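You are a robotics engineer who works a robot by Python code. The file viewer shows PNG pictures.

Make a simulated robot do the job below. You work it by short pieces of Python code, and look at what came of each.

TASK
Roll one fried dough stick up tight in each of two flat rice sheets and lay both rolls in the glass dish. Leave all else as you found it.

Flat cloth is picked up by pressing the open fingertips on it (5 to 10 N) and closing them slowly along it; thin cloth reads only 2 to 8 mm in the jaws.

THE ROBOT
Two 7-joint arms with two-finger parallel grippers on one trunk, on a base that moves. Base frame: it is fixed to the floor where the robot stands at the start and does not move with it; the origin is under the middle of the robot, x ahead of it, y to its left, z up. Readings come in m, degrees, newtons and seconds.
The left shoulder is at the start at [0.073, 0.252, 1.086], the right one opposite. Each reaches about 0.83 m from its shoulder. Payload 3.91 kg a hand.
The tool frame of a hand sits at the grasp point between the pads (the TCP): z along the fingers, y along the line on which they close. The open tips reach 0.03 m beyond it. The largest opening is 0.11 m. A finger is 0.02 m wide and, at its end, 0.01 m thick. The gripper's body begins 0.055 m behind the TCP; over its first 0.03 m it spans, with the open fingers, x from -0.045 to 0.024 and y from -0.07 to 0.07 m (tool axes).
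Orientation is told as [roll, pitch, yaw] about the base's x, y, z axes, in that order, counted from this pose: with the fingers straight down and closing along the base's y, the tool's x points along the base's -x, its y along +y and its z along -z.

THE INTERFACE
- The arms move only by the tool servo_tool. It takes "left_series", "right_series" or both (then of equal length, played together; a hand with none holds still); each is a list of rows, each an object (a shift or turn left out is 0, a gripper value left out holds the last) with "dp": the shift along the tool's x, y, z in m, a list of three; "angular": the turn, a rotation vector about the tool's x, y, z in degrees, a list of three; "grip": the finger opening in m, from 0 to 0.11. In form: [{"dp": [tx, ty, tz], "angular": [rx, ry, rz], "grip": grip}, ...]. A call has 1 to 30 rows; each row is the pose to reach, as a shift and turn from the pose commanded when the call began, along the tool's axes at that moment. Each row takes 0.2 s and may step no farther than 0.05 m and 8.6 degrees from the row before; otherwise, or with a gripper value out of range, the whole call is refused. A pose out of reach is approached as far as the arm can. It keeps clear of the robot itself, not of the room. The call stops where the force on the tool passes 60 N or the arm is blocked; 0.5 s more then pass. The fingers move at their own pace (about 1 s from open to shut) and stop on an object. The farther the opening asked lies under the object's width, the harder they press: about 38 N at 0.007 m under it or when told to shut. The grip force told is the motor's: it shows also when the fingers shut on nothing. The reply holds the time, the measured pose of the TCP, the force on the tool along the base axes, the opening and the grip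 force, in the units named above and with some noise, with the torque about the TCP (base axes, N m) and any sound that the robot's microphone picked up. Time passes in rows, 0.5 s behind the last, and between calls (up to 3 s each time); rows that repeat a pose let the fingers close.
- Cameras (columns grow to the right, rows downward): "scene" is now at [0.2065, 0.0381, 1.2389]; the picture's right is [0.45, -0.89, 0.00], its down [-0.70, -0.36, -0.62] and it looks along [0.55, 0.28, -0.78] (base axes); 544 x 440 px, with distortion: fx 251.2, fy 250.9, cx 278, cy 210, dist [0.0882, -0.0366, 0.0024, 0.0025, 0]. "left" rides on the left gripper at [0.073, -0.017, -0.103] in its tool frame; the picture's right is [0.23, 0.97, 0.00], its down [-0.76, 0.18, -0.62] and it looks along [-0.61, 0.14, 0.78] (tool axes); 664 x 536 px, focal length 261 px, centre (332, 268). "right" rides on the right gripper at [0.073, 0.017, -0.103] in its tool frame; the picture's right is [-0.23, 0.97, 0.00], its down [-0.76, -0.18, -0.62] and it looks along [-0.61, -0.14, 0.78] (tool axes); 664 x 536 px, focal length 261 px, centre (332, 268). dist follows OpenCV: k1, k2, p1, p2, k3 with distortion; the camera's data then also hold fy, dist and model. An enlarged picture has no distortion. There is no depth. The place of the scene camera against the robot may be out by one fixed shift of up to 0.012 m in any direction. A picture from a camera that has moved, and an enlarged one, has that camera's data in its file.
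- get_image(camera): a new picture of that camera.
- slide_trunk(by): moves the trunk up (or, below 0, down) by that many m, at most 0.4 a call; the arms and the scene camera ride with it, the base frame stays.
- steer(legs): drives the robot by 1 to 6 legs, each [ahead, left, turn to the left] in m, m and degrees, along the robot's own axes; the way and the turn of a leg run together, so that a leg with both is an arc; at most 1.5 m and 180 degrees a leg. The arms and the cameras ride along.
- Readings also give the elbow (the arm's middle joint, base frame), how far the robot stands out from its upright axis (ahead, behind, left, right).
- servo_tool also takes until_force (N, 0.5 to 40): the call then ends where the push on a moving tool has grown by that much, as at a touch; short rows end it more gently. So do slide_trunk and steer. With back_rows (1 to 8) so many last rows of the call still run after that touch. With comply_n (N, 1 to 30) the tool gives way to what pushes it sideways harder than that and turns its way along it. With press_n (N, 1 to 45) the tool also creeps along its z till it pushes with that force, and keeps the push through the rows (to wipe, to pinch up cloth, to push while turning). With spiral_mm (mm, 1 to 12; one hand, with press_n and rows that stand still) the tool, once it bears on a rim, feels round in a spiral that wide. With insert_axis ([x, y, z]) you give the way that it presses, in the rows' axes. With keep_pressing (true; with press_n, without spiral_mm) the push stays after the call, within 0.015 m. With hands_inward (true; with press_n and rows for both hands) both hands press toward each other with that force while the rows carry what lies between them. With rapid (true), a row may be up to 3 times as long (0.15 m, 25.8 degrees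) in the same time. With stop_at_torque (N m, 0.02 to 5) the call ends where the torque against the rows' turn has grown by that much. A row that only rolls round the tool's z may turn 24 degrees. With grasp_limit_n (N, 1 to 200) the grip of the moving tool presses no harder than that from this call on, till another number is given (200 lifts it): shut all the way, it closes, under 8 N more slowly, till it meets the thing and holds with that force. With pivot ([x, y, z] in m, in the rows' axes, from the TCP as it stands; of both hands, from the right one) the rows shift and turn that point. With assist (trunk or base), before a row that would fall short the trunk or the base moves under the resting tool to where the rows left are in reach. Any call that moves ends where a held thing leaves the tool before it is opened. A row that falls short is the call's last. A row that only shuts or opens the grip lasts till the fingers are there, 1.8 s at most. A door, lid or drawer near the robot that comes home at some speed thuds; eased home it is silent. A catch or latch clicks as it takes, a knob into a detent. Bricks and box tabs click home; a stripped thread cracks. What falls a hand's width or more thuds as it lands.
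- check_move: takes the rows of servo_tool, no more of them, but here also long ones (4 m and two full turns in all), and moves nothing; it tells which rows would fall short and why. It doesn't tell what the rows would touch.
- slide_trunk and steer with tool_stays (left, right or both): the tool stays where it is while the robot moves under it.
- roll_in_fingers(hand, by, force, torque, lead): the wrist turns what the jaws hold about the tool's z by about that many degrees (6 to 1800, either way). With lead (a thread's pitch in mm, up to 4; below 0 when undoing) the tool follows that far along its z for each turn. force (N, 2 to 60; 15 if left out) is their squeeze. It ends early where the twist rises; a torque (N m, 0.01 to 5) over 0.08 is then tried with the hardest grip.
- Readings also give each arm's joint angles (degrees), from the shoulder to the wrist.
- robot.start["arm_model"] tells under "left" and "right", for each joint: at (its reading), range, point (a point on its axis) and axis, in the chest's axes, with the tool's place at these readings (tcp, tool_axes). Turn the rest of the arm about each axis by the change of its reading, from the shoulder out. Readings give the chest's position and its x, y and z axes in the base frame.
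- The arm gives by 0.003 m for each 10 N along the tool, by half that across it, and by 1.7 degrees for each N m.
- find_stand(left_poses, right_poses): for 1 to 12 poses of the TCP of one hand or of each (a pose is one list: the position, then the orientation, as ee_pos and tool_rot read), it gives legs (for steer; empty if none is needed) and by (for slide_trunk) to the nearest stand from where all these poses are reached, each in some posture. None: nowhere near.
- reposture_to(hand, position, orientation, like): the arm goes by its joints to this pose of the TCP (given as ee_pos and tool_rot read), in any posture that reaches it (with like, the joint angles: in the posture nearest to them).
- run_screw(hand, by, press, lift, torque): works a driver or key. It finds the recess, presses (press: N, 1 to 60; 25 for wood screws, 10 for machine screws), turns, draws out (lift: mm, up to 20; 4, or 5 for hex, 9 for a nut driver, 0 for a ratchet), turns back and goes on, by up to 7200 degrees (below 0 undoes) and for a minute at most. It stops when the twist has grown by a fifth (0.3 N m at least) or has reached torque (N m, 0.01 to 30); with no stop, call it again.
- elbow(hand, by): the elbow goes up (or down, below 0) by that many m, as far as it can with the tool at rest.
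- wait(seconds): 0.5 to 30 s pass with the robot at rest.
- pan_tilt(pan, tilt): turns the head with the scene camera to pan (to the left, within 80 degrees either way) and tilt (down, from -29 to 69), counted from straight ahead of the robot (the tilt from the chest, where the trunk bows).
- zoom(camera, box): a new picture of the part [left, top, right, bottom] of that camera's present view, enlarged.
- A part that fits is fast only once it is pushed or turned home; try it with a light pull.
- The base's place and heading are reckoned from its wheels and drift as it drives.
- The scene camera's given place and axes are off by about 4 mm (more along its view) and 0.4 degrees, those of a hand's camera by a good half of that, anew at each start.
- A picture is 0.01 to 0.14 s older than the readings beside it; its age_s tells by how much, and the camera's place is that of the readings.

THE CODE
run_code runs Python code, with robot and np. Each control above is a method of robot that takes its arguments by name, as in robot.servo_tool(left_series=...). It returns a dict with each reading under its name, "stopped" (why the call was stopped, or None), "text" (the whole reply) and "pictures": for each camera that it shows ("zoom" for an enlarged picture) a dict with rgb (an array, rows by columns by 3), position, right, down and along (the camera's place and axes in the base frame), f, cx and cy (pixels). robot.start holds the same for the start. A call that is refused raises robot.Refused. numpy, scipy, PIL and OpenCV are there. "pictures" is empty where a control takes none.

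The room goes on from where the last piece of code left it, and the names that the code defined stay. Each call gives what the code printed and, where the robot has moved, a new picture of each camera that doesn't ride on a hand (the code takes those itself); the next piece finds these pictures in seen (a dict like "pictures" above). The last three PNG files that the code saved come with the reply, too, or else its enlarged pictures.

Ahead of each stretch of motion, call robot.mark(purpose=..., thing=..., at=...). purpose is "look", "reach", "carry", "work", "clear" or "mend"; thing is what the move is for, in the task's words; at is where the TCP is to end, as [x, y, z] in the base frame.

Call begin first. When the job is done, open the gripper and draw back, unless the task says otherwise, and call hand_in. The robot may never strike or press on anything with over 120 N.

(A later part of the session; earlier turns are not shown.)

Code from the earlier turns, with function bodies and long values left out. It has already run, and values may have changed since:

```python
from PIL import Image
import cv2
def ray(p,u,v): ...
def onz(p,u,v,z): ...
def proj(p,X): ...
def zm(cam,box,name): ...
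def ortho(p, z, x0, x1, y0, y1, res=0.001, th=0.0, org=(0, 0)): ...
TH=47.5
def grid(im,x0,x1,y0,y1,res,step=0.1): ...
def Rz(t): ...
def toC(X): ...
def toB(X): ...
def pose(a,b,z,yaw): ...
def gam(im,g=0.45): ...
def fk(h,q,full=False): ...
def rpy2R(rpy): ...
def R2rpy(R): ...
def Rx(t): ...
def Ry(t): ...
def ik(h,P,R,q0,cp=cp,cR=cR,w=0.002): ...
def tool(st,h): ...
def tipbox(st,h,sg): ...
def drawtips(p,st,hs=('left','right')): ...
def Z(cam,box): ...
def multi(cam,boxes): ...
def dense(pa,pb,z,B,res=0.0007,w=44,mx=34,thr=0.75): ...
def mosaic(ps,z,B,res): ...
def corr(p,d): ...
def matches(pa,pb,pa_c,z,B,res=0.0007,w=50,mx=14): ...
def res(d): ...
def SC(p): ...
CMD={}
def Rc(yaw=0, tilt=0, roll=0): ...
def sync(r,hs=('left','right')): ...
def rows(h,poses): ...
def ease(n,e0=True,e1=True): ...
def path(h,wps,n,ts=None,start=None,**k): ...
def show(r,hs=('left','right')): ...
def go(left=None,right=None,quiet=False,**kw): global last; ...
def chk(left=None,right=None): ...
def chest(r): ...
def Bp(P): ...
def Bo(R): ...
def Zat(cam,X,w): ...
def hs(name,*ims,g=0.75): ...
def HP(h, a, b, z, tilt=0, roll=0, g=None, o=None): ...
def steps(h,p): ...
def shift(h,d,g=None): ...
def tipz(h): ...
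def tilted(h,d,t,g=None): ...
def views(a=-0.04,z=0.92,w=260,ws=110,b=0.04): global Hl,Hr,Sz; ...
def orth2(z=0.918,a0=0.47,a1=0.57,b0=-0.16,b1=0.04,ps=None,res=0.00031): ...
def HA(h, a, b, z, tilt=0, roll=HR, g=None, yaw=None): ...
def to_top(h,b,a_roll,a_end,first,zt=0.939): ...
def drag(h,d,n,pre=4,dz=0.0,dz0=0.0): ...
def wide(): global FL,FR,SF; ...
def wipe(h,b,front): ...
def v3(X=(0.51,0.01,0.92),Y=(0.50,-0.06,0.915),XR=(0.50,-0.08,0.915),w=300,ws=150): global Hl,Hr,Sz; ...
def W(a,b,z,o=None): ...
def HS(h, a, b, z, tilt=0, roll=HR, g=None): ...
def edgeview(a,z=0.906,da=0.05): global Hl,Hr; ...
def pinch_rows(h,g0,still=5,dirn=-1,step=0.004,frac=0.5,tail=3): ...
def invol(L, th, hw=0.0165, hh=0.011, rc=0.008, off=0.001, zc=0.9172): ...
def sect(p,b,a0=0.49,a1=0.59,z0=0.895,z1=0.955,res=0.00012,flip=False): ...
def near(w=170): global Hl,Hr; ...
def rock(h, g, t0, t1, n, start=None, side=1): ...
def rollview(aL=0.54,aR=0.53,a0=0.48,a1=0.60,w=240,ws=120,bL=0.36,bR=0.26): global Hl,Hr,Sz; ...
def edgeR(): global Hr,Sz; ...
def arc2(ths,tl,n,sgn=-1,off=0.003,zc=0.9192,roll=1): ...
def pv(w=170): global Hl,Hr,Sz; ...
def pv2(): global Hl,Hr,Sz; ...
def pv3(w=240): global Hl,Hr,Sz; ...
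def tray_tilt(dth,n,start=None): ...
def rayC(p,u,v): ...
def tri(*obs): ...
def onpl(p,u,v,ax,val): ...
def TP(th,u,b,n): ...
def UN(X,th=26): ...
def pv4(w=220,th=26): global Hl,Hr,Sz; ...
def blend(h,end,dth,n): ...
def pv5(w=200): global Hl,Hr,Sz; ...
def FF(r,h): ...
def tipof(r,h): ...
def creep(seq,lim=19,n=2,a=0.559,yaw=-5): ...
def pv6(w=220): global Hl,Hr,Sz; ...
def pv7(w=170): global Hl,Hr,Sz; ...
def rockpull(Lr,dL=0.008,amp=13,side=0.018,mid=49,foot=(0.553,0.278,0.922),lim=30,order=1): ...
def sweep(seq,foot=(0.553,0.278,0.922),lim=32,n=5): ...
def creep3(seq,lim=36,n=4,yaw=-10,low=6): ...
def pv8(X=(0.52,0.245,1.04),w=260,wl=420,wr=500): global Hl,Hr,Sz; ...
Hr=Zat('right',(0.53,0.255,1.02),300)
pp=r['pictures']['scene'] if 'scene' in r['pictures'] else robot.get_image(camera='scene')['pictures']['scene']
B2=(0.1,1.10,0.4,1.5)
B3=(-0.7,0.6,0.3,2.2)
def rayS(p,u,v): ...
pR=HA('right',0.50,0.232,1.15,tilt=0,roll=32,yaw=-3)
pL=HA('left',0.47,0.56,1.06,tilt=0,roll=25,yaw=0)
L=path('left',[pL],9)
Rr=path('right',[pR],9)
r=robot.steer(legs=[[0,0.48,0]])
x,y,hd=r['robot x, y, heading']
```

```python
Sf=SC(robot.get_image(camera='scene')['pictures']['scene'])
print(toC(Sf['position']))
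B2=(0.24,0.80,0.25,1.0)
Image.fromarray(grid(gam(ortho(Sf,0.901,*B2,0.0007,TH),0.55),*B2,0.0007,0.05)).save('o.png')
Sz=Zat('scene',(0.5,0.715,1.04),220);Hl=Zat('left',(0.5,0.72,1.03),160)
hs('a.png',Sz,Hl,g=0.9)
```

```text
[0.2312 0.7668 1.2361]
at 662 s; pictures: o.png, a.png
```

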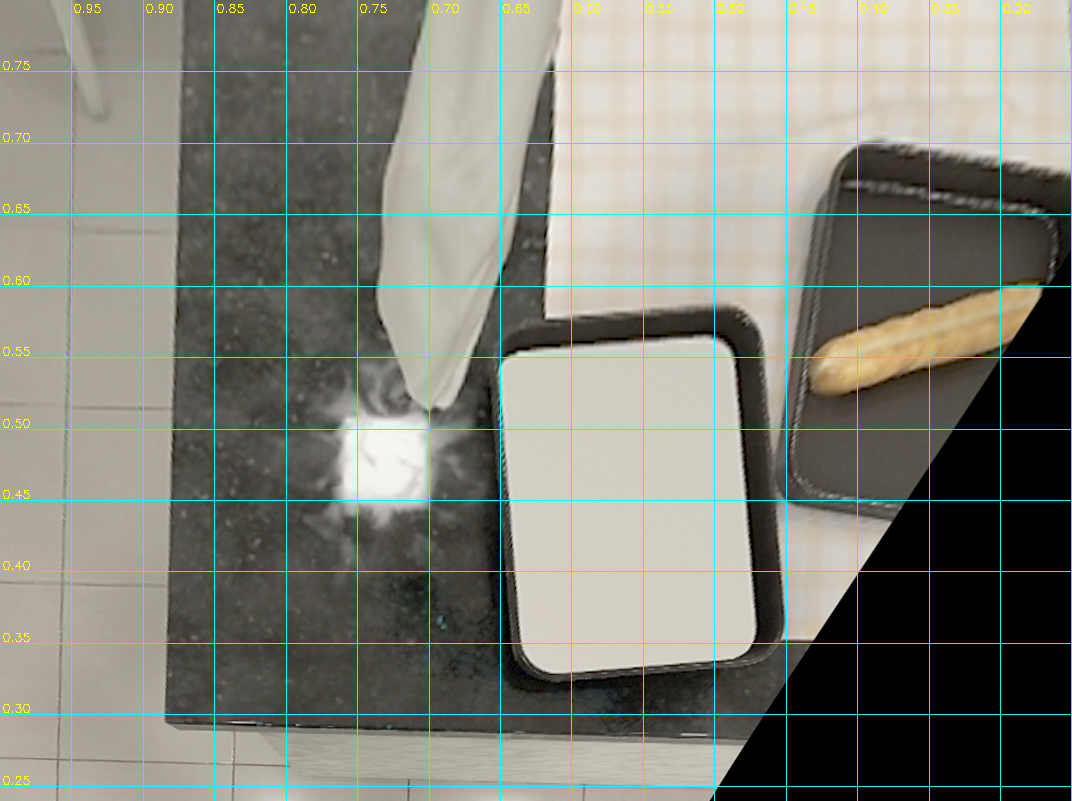

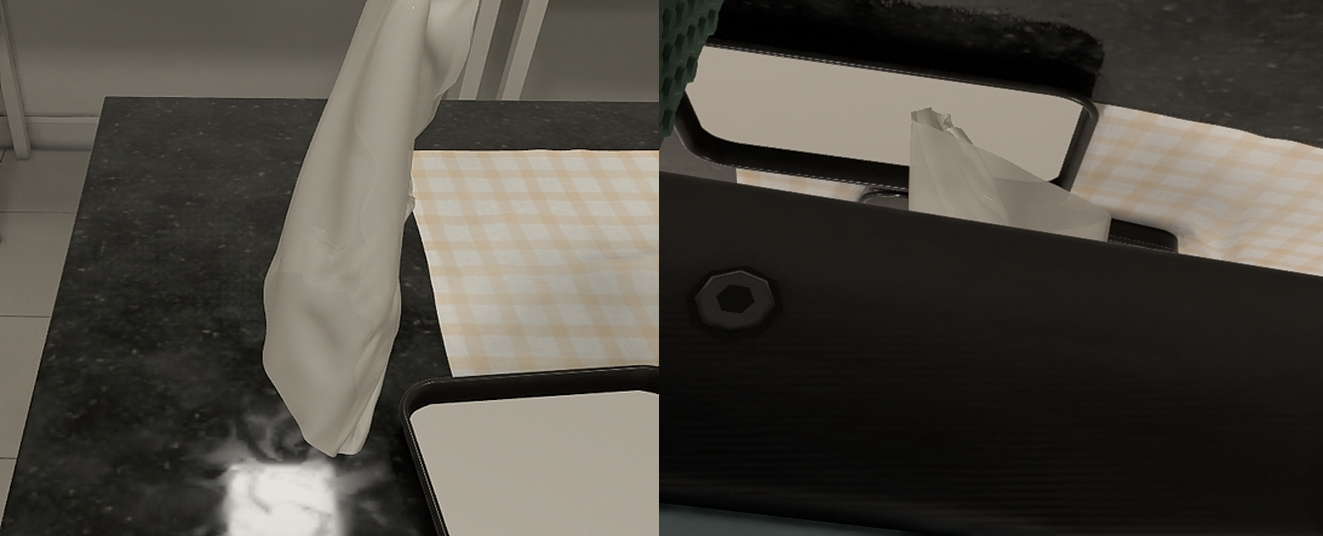

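```python
wR=[HA('right',0.505,0.712,1.098,tilt=0,roll=20,yaw=-2),HA('right',0.505,0.775,1.055,tilt=0,roll=6,yaw=0),HA('right',0.505,0.835,0.985,tilt=0,roll=-8,yaw=0),HA('right',0.505,0.864,0.922,tilt=0,roll=-15,yaw=0)]
Rr=path('right',wR,26)
pL=HA('left',0.45,1.10,1.07,tilt=0,roll=25,yaw=0)
L=path('left',[pL],12);L+=[L[-1]]*14
print(steps('right',Rr));chk(left=L,right=Rr)
```

```text
(np.float64(0.017458308515113187), np.float64(3.1771518139568036))
every row is in reach
at 662 s; pictures: scene
```

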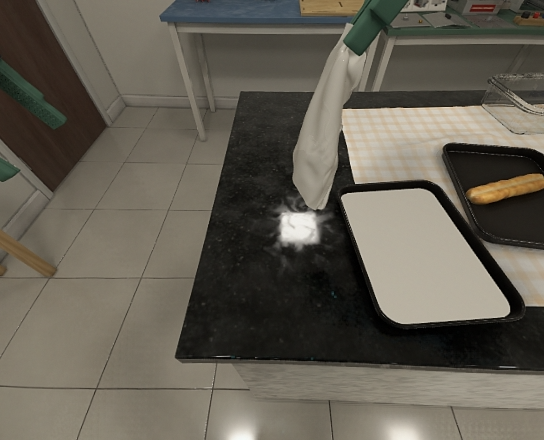

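```python
robot.mark(purpose='mend',thing='rice sheet, to spread it again',at=Bp(Rr[-1][0]))
r=go(left=L,right=Rr)
def pv9(X=(0.50,0.77,0.915),w=230,wl=300,wr=420):
    global Hl,Hr,Sz
    Hr=Zat('right',X,wr);Hl=Zat('left',X,wl);hs('a.png',Hl,Hr,g=0.9)
    Sz=Zat('scene',X,w);hs('b.png',cv2.resize(Sz['rgb'],None,fx=1.8,fy=1.8,interpolation=cv2.INTER_CUBIC),g=1.0)
pv9()
```

```text
t 668.4 stopped: None ["left joints allow a turn about the tool's z of: [130.0, -220.0]", "right joints allow a turn about the tool's z of: [190.0, -20.0]", 'stops so far: 1, the hardest at 82 N']
  left P [0.4517 1.1105 1.0974] tip [0.4518 1.0978 1.0702] z [ 0.0025 -0.4242 -0.9056] F [-0.  -0.3 -0.2] T [ 0.01 -0.01  0.02] gap 0.081 0.0 q [ 124.   68.  -62.  103.  119. -103.  -45.]
  right P [0.504  0.8706 0.9505] tip [0.5039 0.863  0.9215] z [-0.0026 -0.2538 -0.9673] F [-0.4  0.7  0.8] T [ 0.04  0.01 -0.04] gap 0.0029 37.9 q [ 122.  -15.  -81.   59.   82. -112.  -18.]
at 668 s; pictures: scene, a.png, b.png
```

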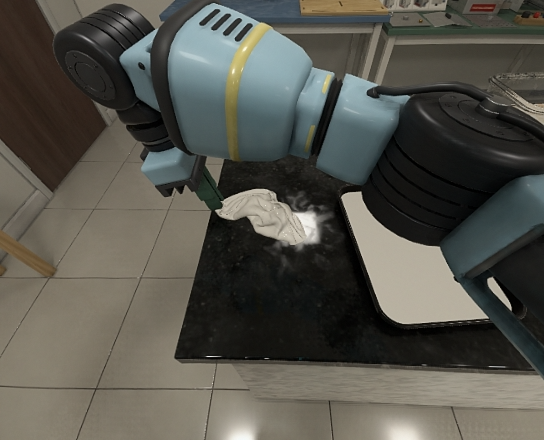

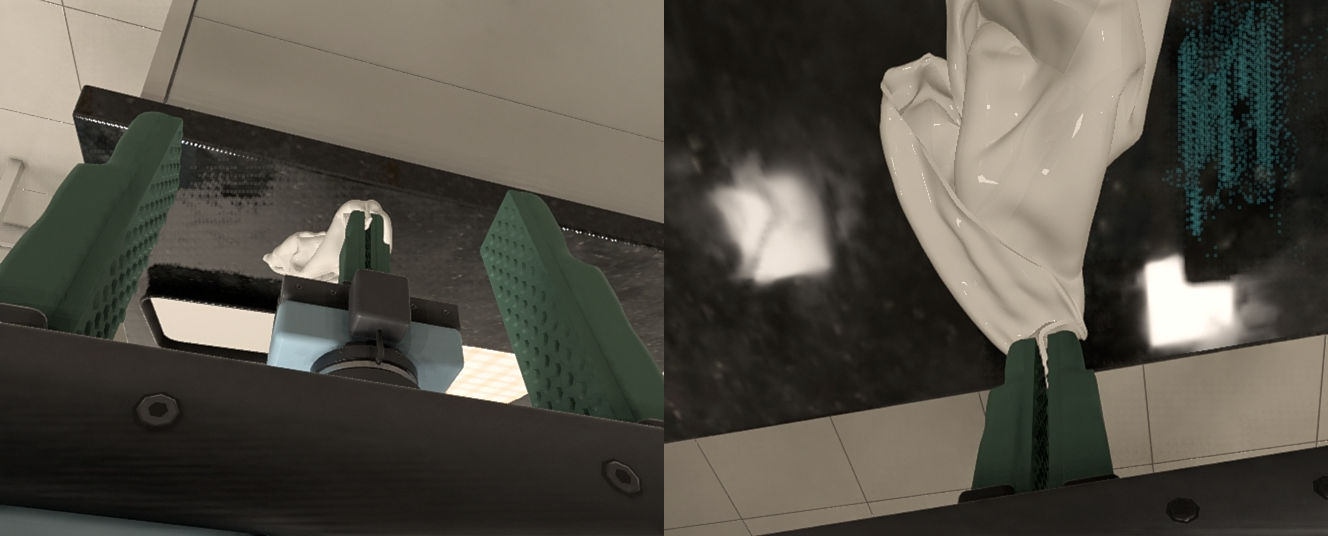

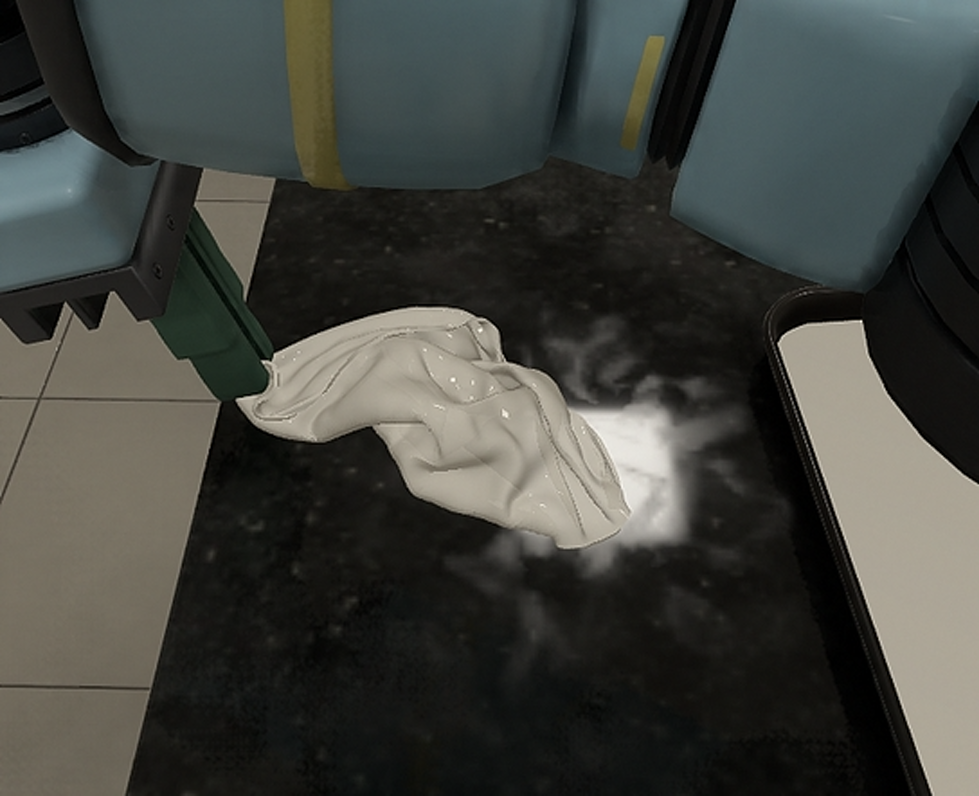

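```python
P,R,_=CMD['right']
p0=HA('right',0.505,0.860,0.913,tilt=0,roll=-13,yaw=0)
r=go(right=path('right',[p0],3)+[(p0[0],p0[1],0.012),(p0[0],p0[1],0.025)],quiet=True)
wR=[HA('right',0.505,0.856,0.95,tilt=0,roll=-10,yaw=0,g=0.03),HA('right',0.50,0.79,0.99,tilt=0,roll=-8,yaw=0,g=0.04)]
wL=[HA('left',0.48,0.99,1.03,tilt=0,roll=10,yaw=0,g=0.04)]
Rr=path('right',wR,12);L=path('left',wL,12);chk(left=L,right=Rr)
robot.mark(purpose='clear',thing='rice sheet',at=Bp(Rr[-1][0]))
r=go(right=Rr)
Hr=Zat('right',(0.50,0.78,0.91),380);Sz=Zat('scene',(0.50,0.78,0.91),125)
hs('a.png',cv2.resize(Hr['rgb'],None,fx=1.7,fy=1.7,interpolation=cv2.INTER_CUBIC),g=1.3)
hs('b.png',cv2.resize(Sz['rgb'],None,fx=2,fy=2,interpolation=cv2.INTER_CUBIC),g=1.3)
```

```text
every row is in reach
t 672.6 stopped: None ["right joints allow a turn about the tool's z of: [200.0, -150.0]", 'stops so far: 1, the hardest at 82 N']
  right P [0.5016 0.7936 1.0192] tip [0.5017 0.7895 0.9895] z [ 0.0022 -0.1357 -0.9907] F [ 0.8 -0.4  0.2] T [-0.01  0.01 -0.03] gap 0.0397 0.0 q [ 136.    4.  -89.   79.  103. -102.  -15.]
at 673 s; pictures: scene, a.png, b.png
```

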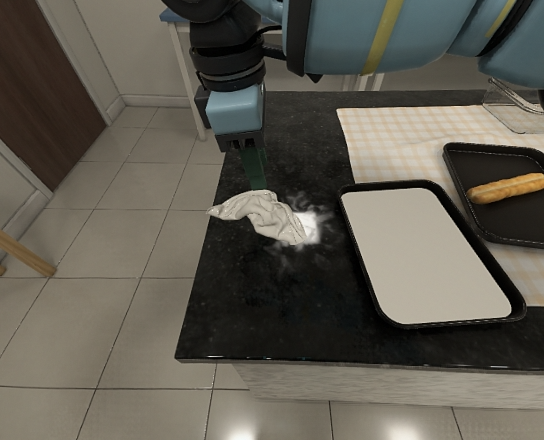

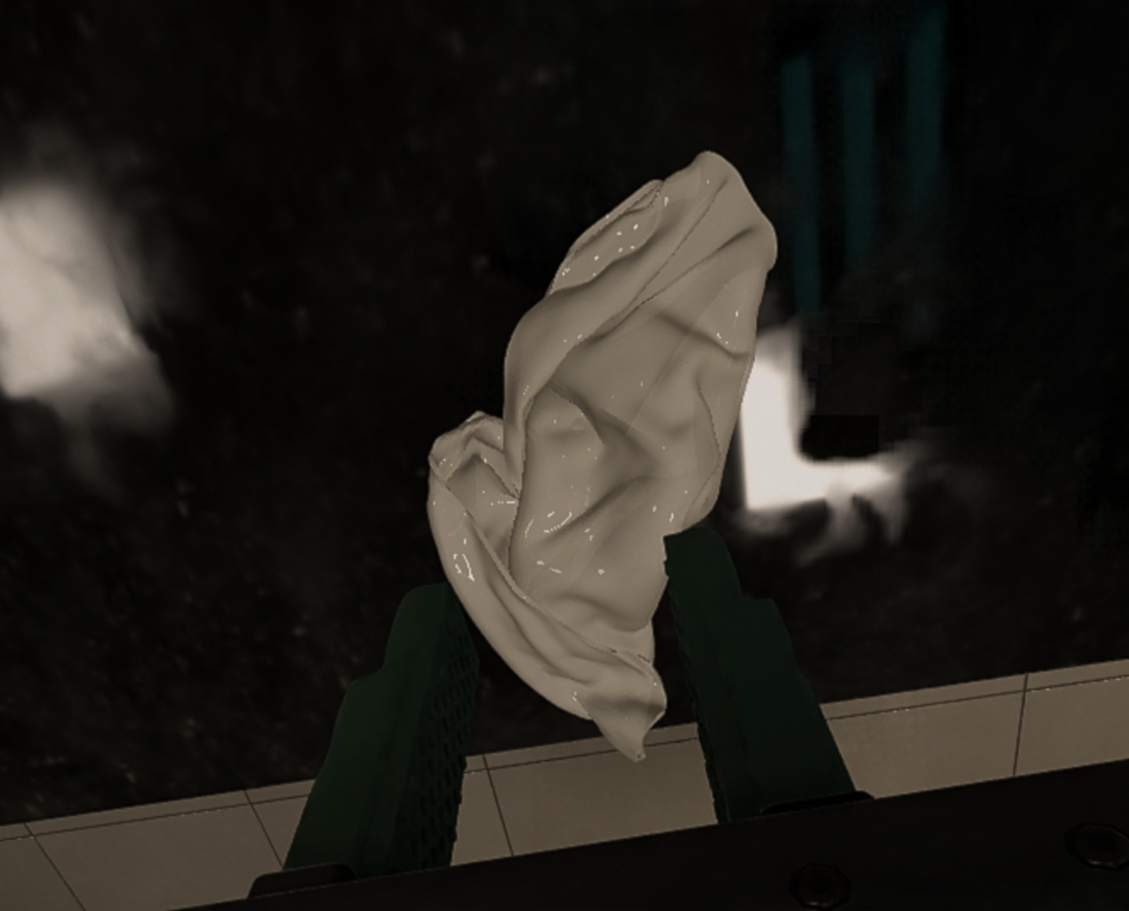

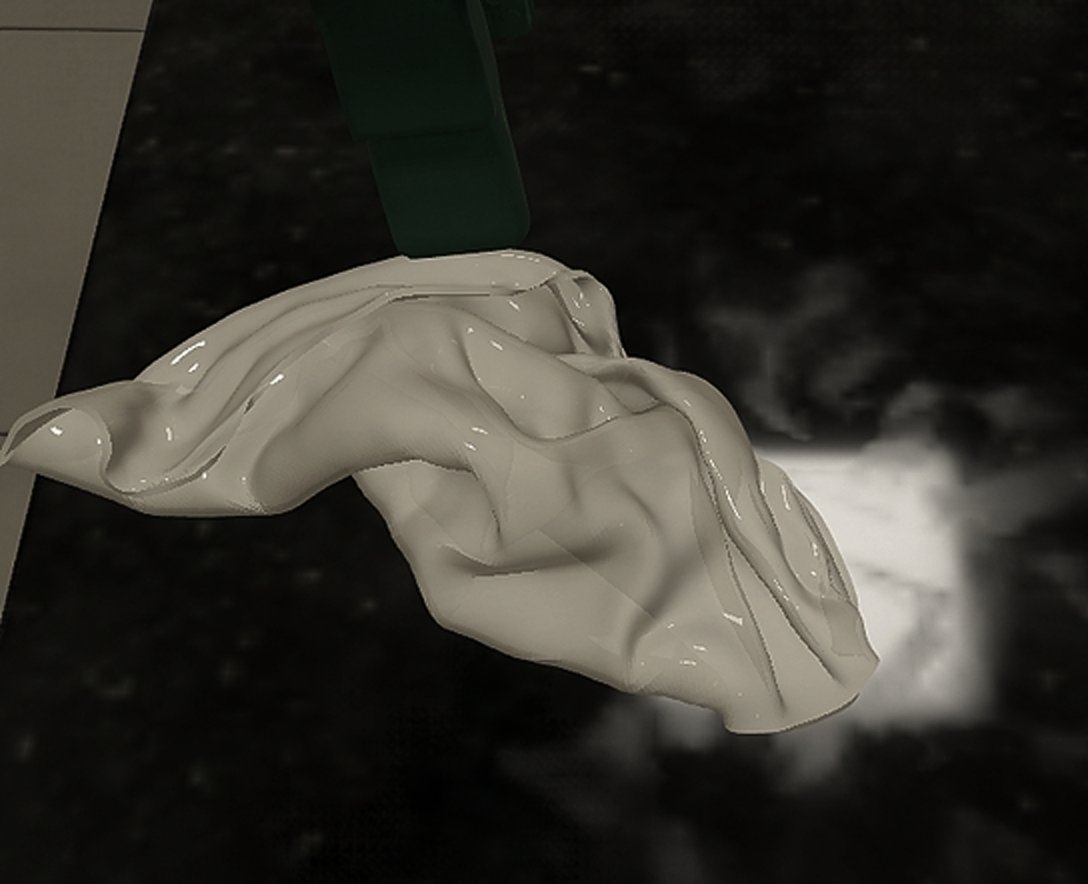

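```python
print(np.round(onpl(Sz,860/2,690/2,2,0.905),4),np.round(onpl(Hr,708/1.7,152/1.7,2,0.905),4),np.round(onpl(Sz,590/2,280/2,2,0.91),4),np.round(onpl(Hr,450/1.7,435/1.7,2,0.91),4))
A1=Zat('right',(0.475,0.735,0.905),170);A2=Zat('right',(0.535,0.785,0.905),130)
hs('a.png',A1,A2,g=1.3)
A3=Zat('scene',(0.475,0.74,0.905),60);A4=Zat('scene',(0.53,0.785,0.905),60)
hs('b.png',cv2.resize(A3['rgb'],None,fx=1.25,fy=1.25,interpolation=cv2.INTER_CUBIC),cv2.resize(A4['rgb'],None,fx=1.25,fy=1.25,interpolation=cv2.INTER_CUBIC),g=1.3)
orth2(z=0.906,a0=0.42,a1=0.57,b0=0.69,b1=0.89,ps=(Hr,Sz),res=0.0003)
```

```text
[0.4477 0.7232 0.905 ] [0.4529 0.7205 0.905 ] [0.5444 0.7714 0.91  ] [0.53   0.7675 0.91  ]
at 673 s; pictures: a.png, b.png, o.png
```

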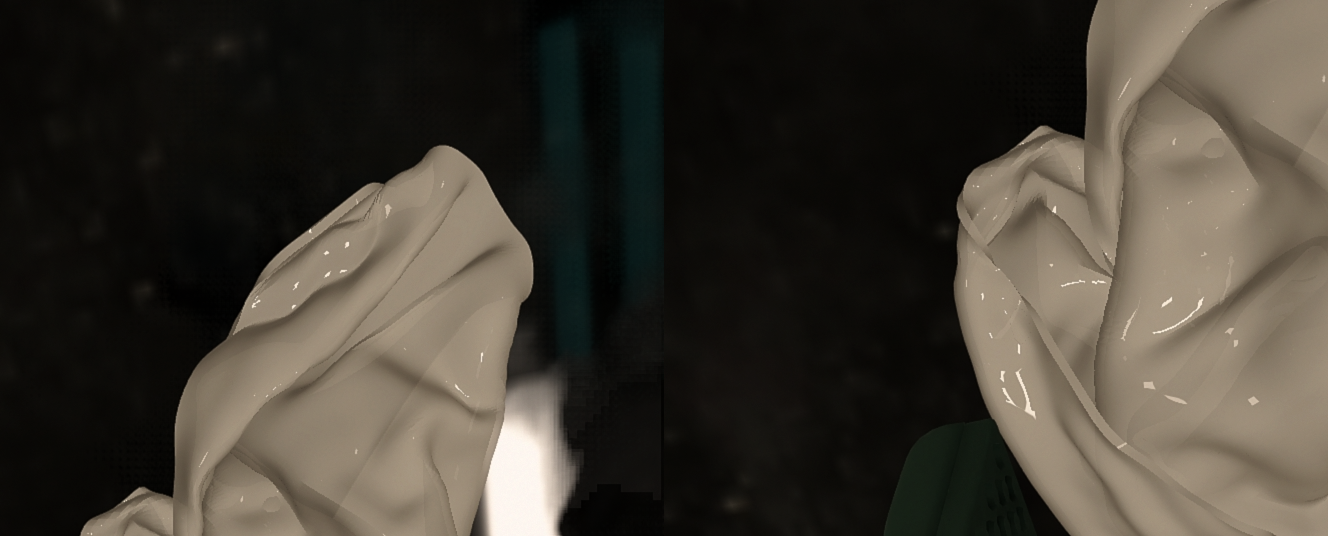

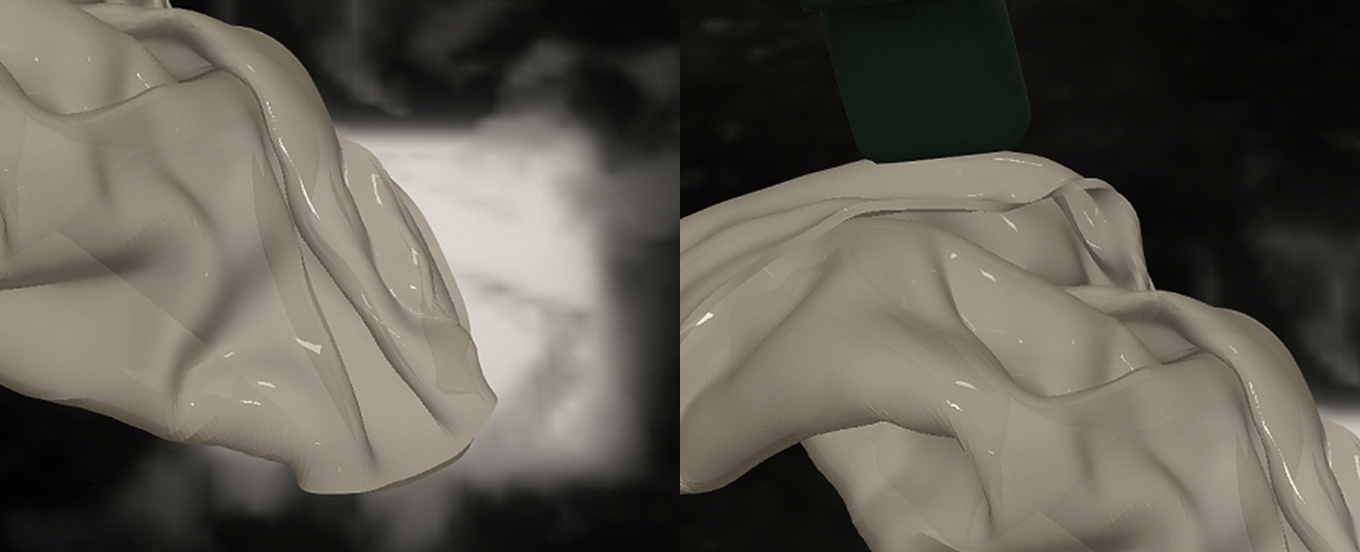

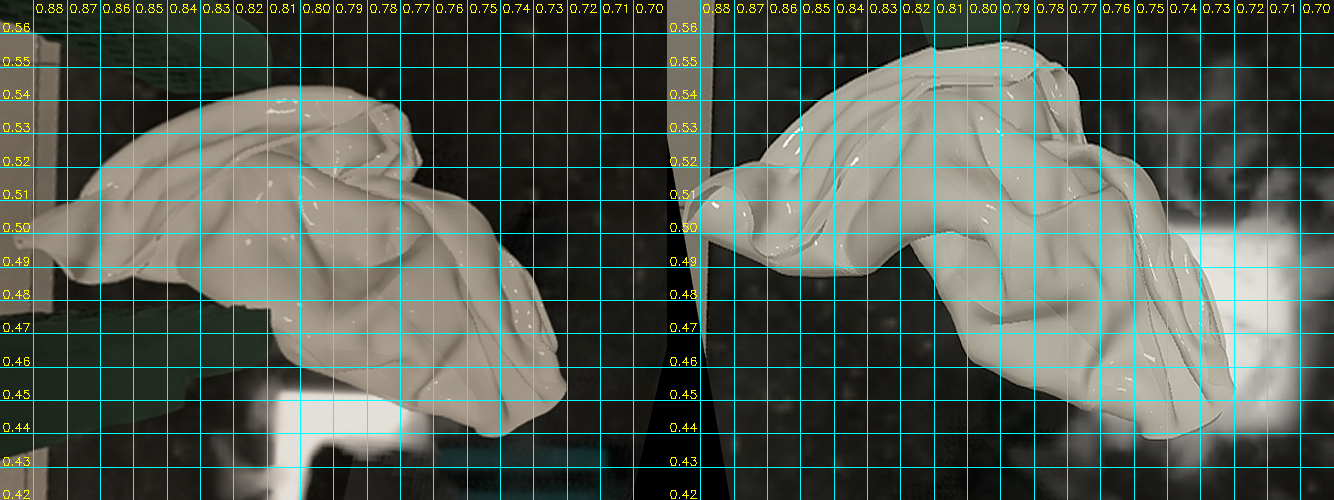

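```python
Qp=np.array([0.4455,0.7295])
p1=HA('right',Qp[0]+0.003,Qp[1]+0.005,0.935,tilt=0,roll=0,yaw=-58,g=0.045)
Rr=path('right',[p1],11);print(steps('right',Rr));chk(right=Rr)
robot.mark(purpose='mend',thing='corner of the rice sheet',at=Bp(HA('right',*Qp,0.902,roll=0,yaw=-58)[0]))
r=go(right=Rr)
Hr=Zat('right',(0.455,0.735,0.905),300);hs('a.png',cv2.resize(Hr['rgb'],None,fx=1.5,fy=1.5,interpolation=cv2.INTER_CUBIC),g=1.2)
orth2(z=0.904,a0=0.41,a1=0.51,b0=0.68,b1=0.79,ps=(Hr,),res=0.00015)
```

```text
(np.float64(0.01202716539823386), np.float64(7.333095378396382))
every row is in reach
t 675.3 stopped: None ["right joints allow a turn about the tool's z of: [140.0, -220.0]", 'stops so far: 1, the hardest at 82 N']
  right P [0.451  0.7344 0.9656] tip [0.4509 0.7345 0.9356] z [-0.0024  0.0006 -1.    ] F [ 0.1 -0.1 -0.4] T [-0.   -0.01  0.02] gap 0.0446 0.0 q [134.  21. -94. 105. 102. -88.  52.]
at 675 s; pictures: scene, a.png, o.png
```

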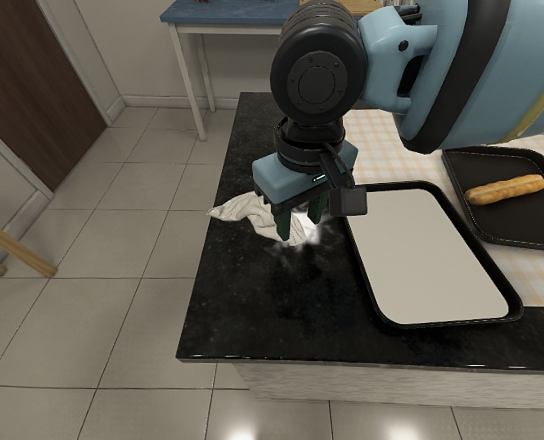

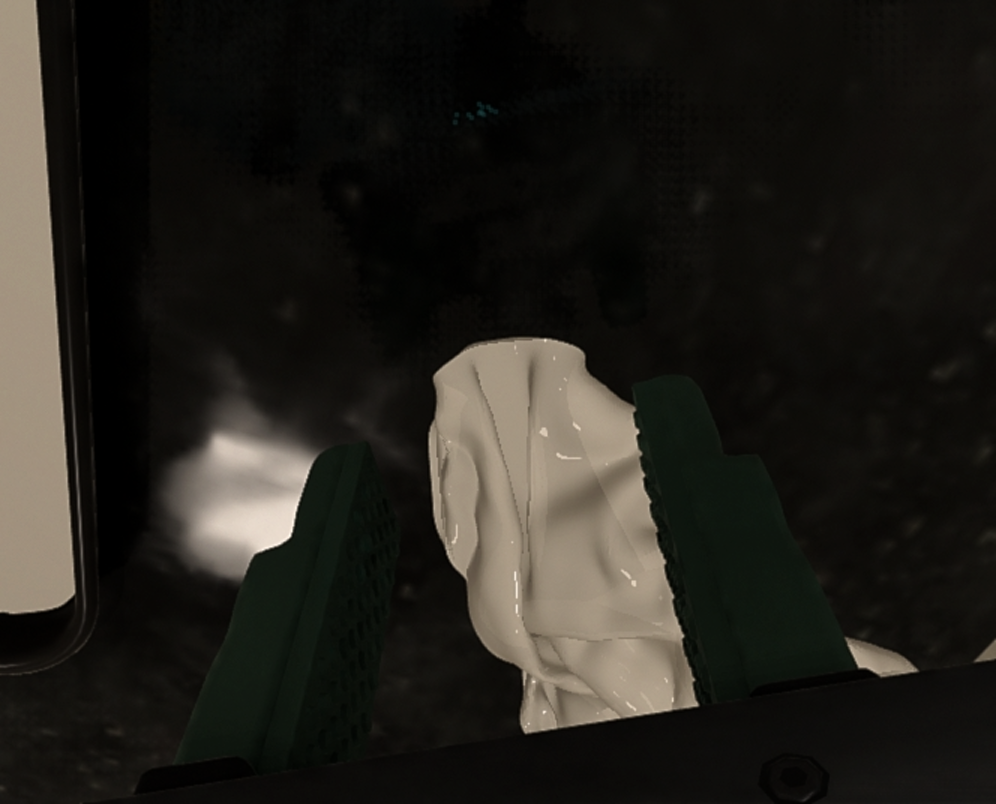

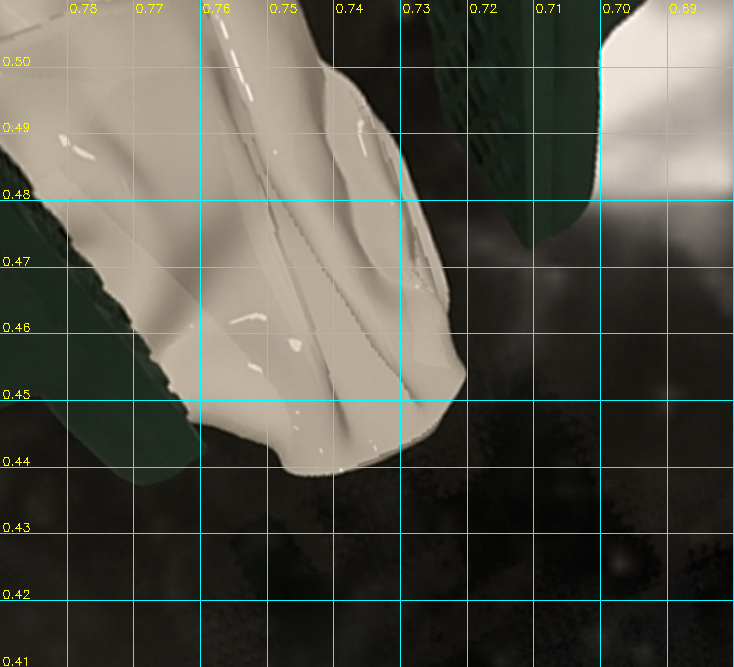

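```python
p1=HA('right',0.4465,0.7335,0.908,tilt=0,roll=0,yaw=-58,g=0.042)
p2=HA('right',0.4465,0.7335,0.896,tilt=0,roll=0,yaw=-58,g=0.042)
r=go(right=path('right',[p1],4),quiet=True)
r=go(right=path('right',[p2],6),until_force=2.5)
ZC=tipof(r,'right')[2];print('counter z',ZC)
```

```text
t 678.2 stopped: stopped in row 6 (right hand): the force on the tool changed by as much as was asked; the commanded pose now lies on the row's line, as far along as the tool got ["right joints allow a turn about the tool's z of: [120.0, -220.0]", 'stops so far: 1, the hardest at 82 N', "stopped in row 6 (right hand): the force on the tool changed by as much as was asked; the commanded pose now lies on the row's line, as far along as the tool got"]
  right P [0.4481 0.7349 0.9304] tip [0.448  0.7349 0.9004] z [-0.0039 -0.0004 -1.    ] F [-0.6  0.2  0.1] T [-0.01 -0.01 -0.01] gap 0.0422 0.0 q [130.  21. -96. 107.  98. -85.  53.]
counter z 0.9004
at 678 s; pictures: scene
```

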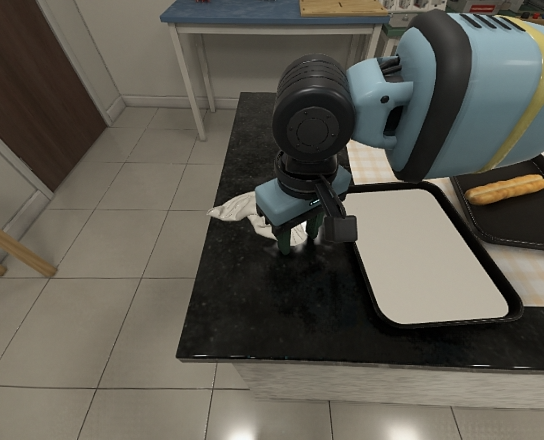

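```python
P,R,_=CMD['right'];P=P-np.array([0,0,0.001])
r=go(right=[(P,R,g) for g in (0.034,0.026,0.018,0.01,0.0,0.0,0.0)],grasp_limit_n=15)
wR=[HA('right',0.46,0.745,0.95,tilt=0,roll=0,yaw=-55),HA('right',0.49,0.77,1.06,tilt=0,roll=20,yaw=-30),HA('right',0.50,0.755,1.18,tilt=0,roll=45,yaw=0)]
Rr=path('right',wR,24);print(steps('right',Rr));chk(right=Rr)
if r['right_finger_gap']>0.0015:
    robot.mark(purpose='mend',thing='rice sheet, to spread it again',at=Bp(Rr[-1][0]))
    r=go(right=Rr);r=robot.wait(seconds=1);last=r
    pv8((0.50,0.765,1.05),w=300,wl=330,wr=500)
```

```text
t 685.9 stopped: None ["right joints allow a turn about the tool's z of: [120.0, -220.0]", 'stops so far: 1, the hardest at 82 N']
  right P [0.4472 0.7341 0.9296] tip [0.4472 0.734  0.8996] z [ 0.0009 -0.0015 -1.    ] F [-0.4 -0.3  3.2] T [-0.02  0.02  0.03] gap 0.0057 17.6 q [130.  21. -96. 107.  98. -85.  53.]
(np.float64(0.018191202503158775), np.float64(5.885768767198478))
every row is in reach
t 690.8 stopped: None ["right joints allow a turn about the tool's z of: [220.0, -150.0]", 'stops so far: 1, the hardest at 82 N']
  right P [0.4996 0.732  1.2   ] tip [0.4997 0.7533 1.1788] z [ 0.0049  0.7071 -0.7071] F [-0.  -0.7 -1. ] T [-0.   -0.01 -0.01] gap 0.0051 15.8 q [130.  30. -61.  91. 118. -81. -20.]
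at 692 s; pictures: scene, a.png, b.png
```

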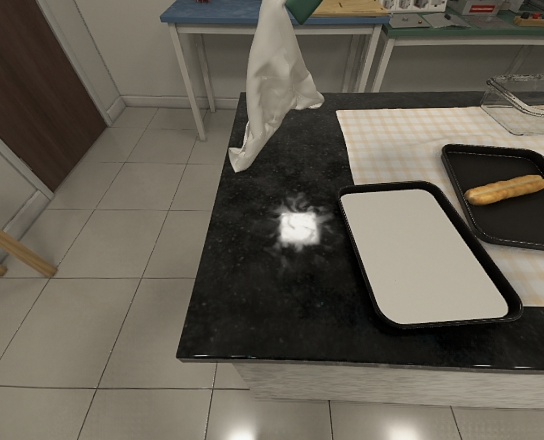

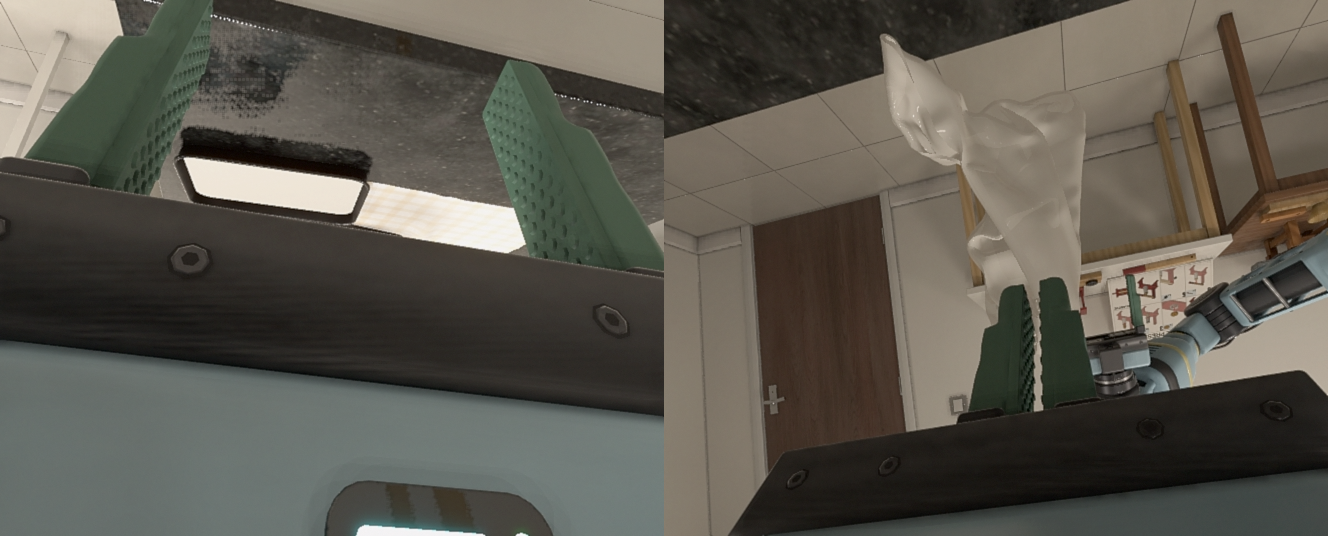

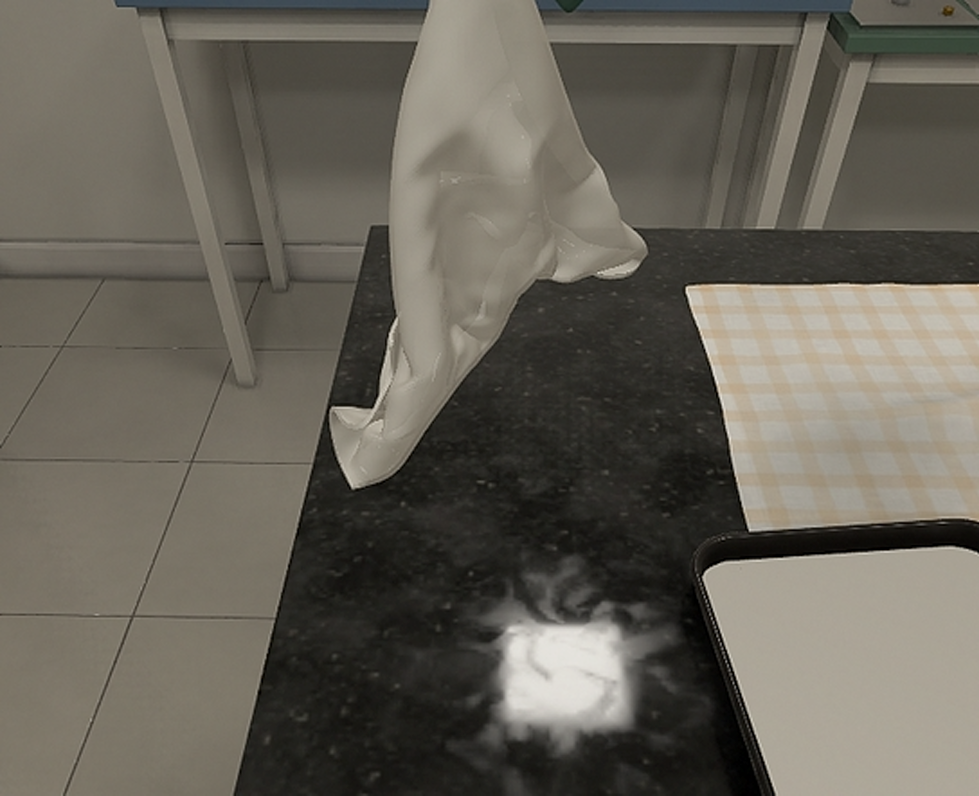

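```python
pL=HA('left',0.52,0.93,1.09,tilt=0,roll=62,yaw=0,g=0.04)
L=path('left',[pL],12);print(steps('left',L));chk(left=L)
robot.mark(purpose='mend',thing='rice sheet, to spread it again',at=Bp(L[-1][0]))
r=go(left=L)
def pv10(X=(0.50,0.775,1.09),w=190,wl=420,wr=330,g=1.0):
    global Hl,Hr,Sz
    Hr=Zat('right',X,wr);Hl=Zat('left',X,wl);Sz=Zat('scene',X,w)
    hs('a.png',cv2.resize(Hl['rgb'],None,fx=1.5,fy=1.5,interpolation=cv2.INTER_CUBIC),g=g)
    hs('b.png',cv2.resize(Sz['rgb'],None,fx=1.8,fy=1.8,interpolation=cv2.INTER_CUBIC),g=g)
    hs('c.png',cv2.resize(Hr['rgb'],None,fx=1.5,fy=1.5,interpolation=cv2.INTER_CUBIC),g=g)
pv10(w=230)
```

```text
(np.float64(0.019682600818917116), np.float64(4.25140756061129))
every row is in reach
t 695.2 stopped: None ["left joints allow a turn about the tool's z of: [130.0, -240.0]", 'stops so far: 1, the hardest at 82 N']
  left P [0.5194 0.956  1.1038] tip [0.5194 0.9295 1.0899] z [ 0.0019 -0.8862 -0.4633] F [ 0.1  0.2 -0.5] T [-0.02 -0.01 -0.01] gap 0.0398 0.1 q [111.  55. -59.  98. 133. -70. -48.]
at 695 s; pictures: scene, a.png, b.png, c.png
```

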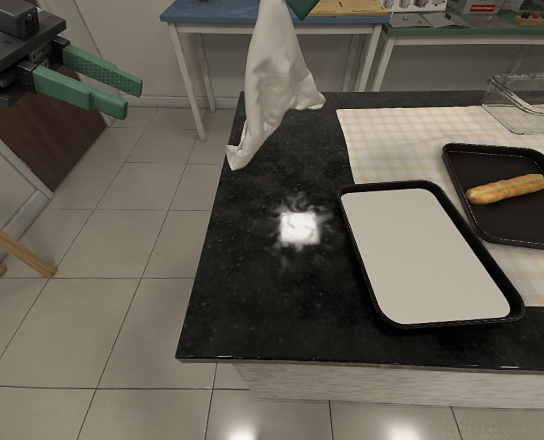

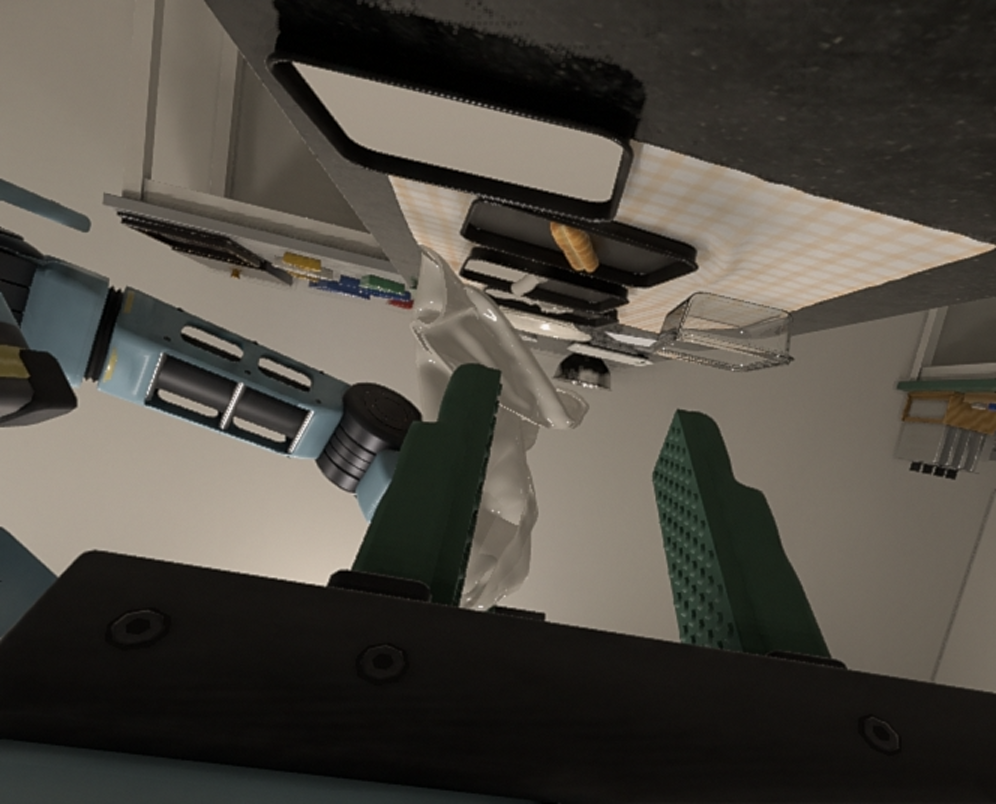

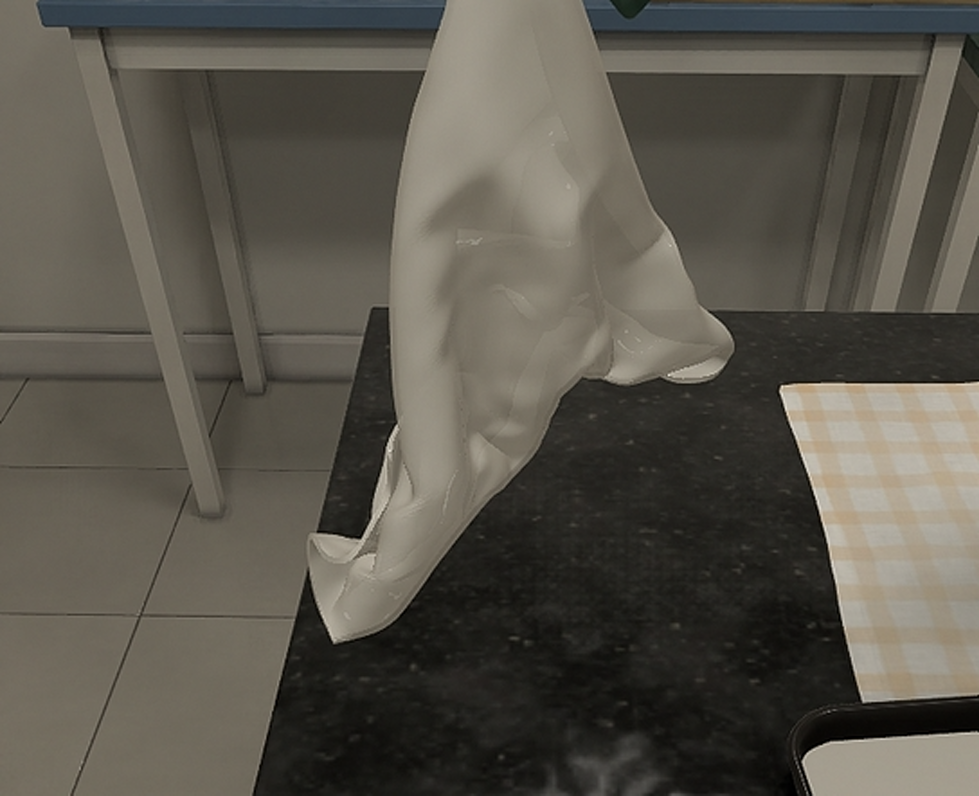

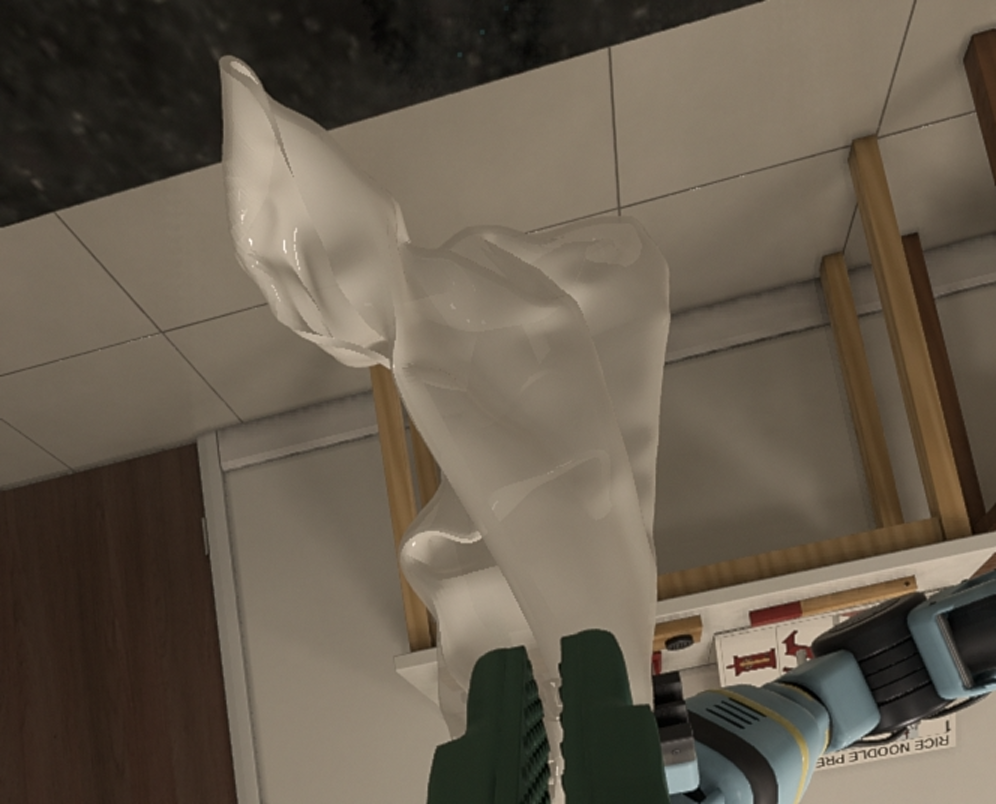

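```python
print('C1',tri((Sz,722/1.8,370/1.8),(Hr,235/1.5,60/1.5)))
print('P',tri((Sz,335/1.8,640/1.8),(Hr,640/1.5,220/1.5),(Hl,425/1.5,247/1.5)))
print('flapcorner?',tri((Sz,665/1.8,235/1.8),(Hr,580/1.5,305/1.5)),tri((Sz,665/1.8,235/1.8),(Hr,385/1.5,365/1.5)))
print('lobe',tri((Hl,578/1.5,415/1.5),(Hr,410/1.5,545/1.5)),tri((Hl,578/1.5,415/1.5),(Hr,235/1.5,60/1.5)))
A1=Zat('left',(0.50,0.79,1.05),170);hs('a.png',cv2.resize(A1['rgb'],None,fx=1.5,fy=1.5,interpolation=cv2.INTER_CUBIC),g=1.0)
```

```text
C1 (array([0.5269, 0.7097, 1.0804]), [0.0002, 0.0002])
P (array([0.4607, 0.8165, 1.0355]), [0.0033, 0.0037, 0.001])
flapcorner? (array([0.4827, 0.7308, 1.1291]), [0.0069, 0.0069]) (array([0.5157, 0.731 , 1.1218]), [0.0001, 0.0001])
lobe (array([0.5388, 0.8379, 1.0933]), [0.0098, 0.0098]) (array([0.536 , 0.7108, 1.0838]), [0.01, 0.01])
at 695 s; pictures: a.png
```

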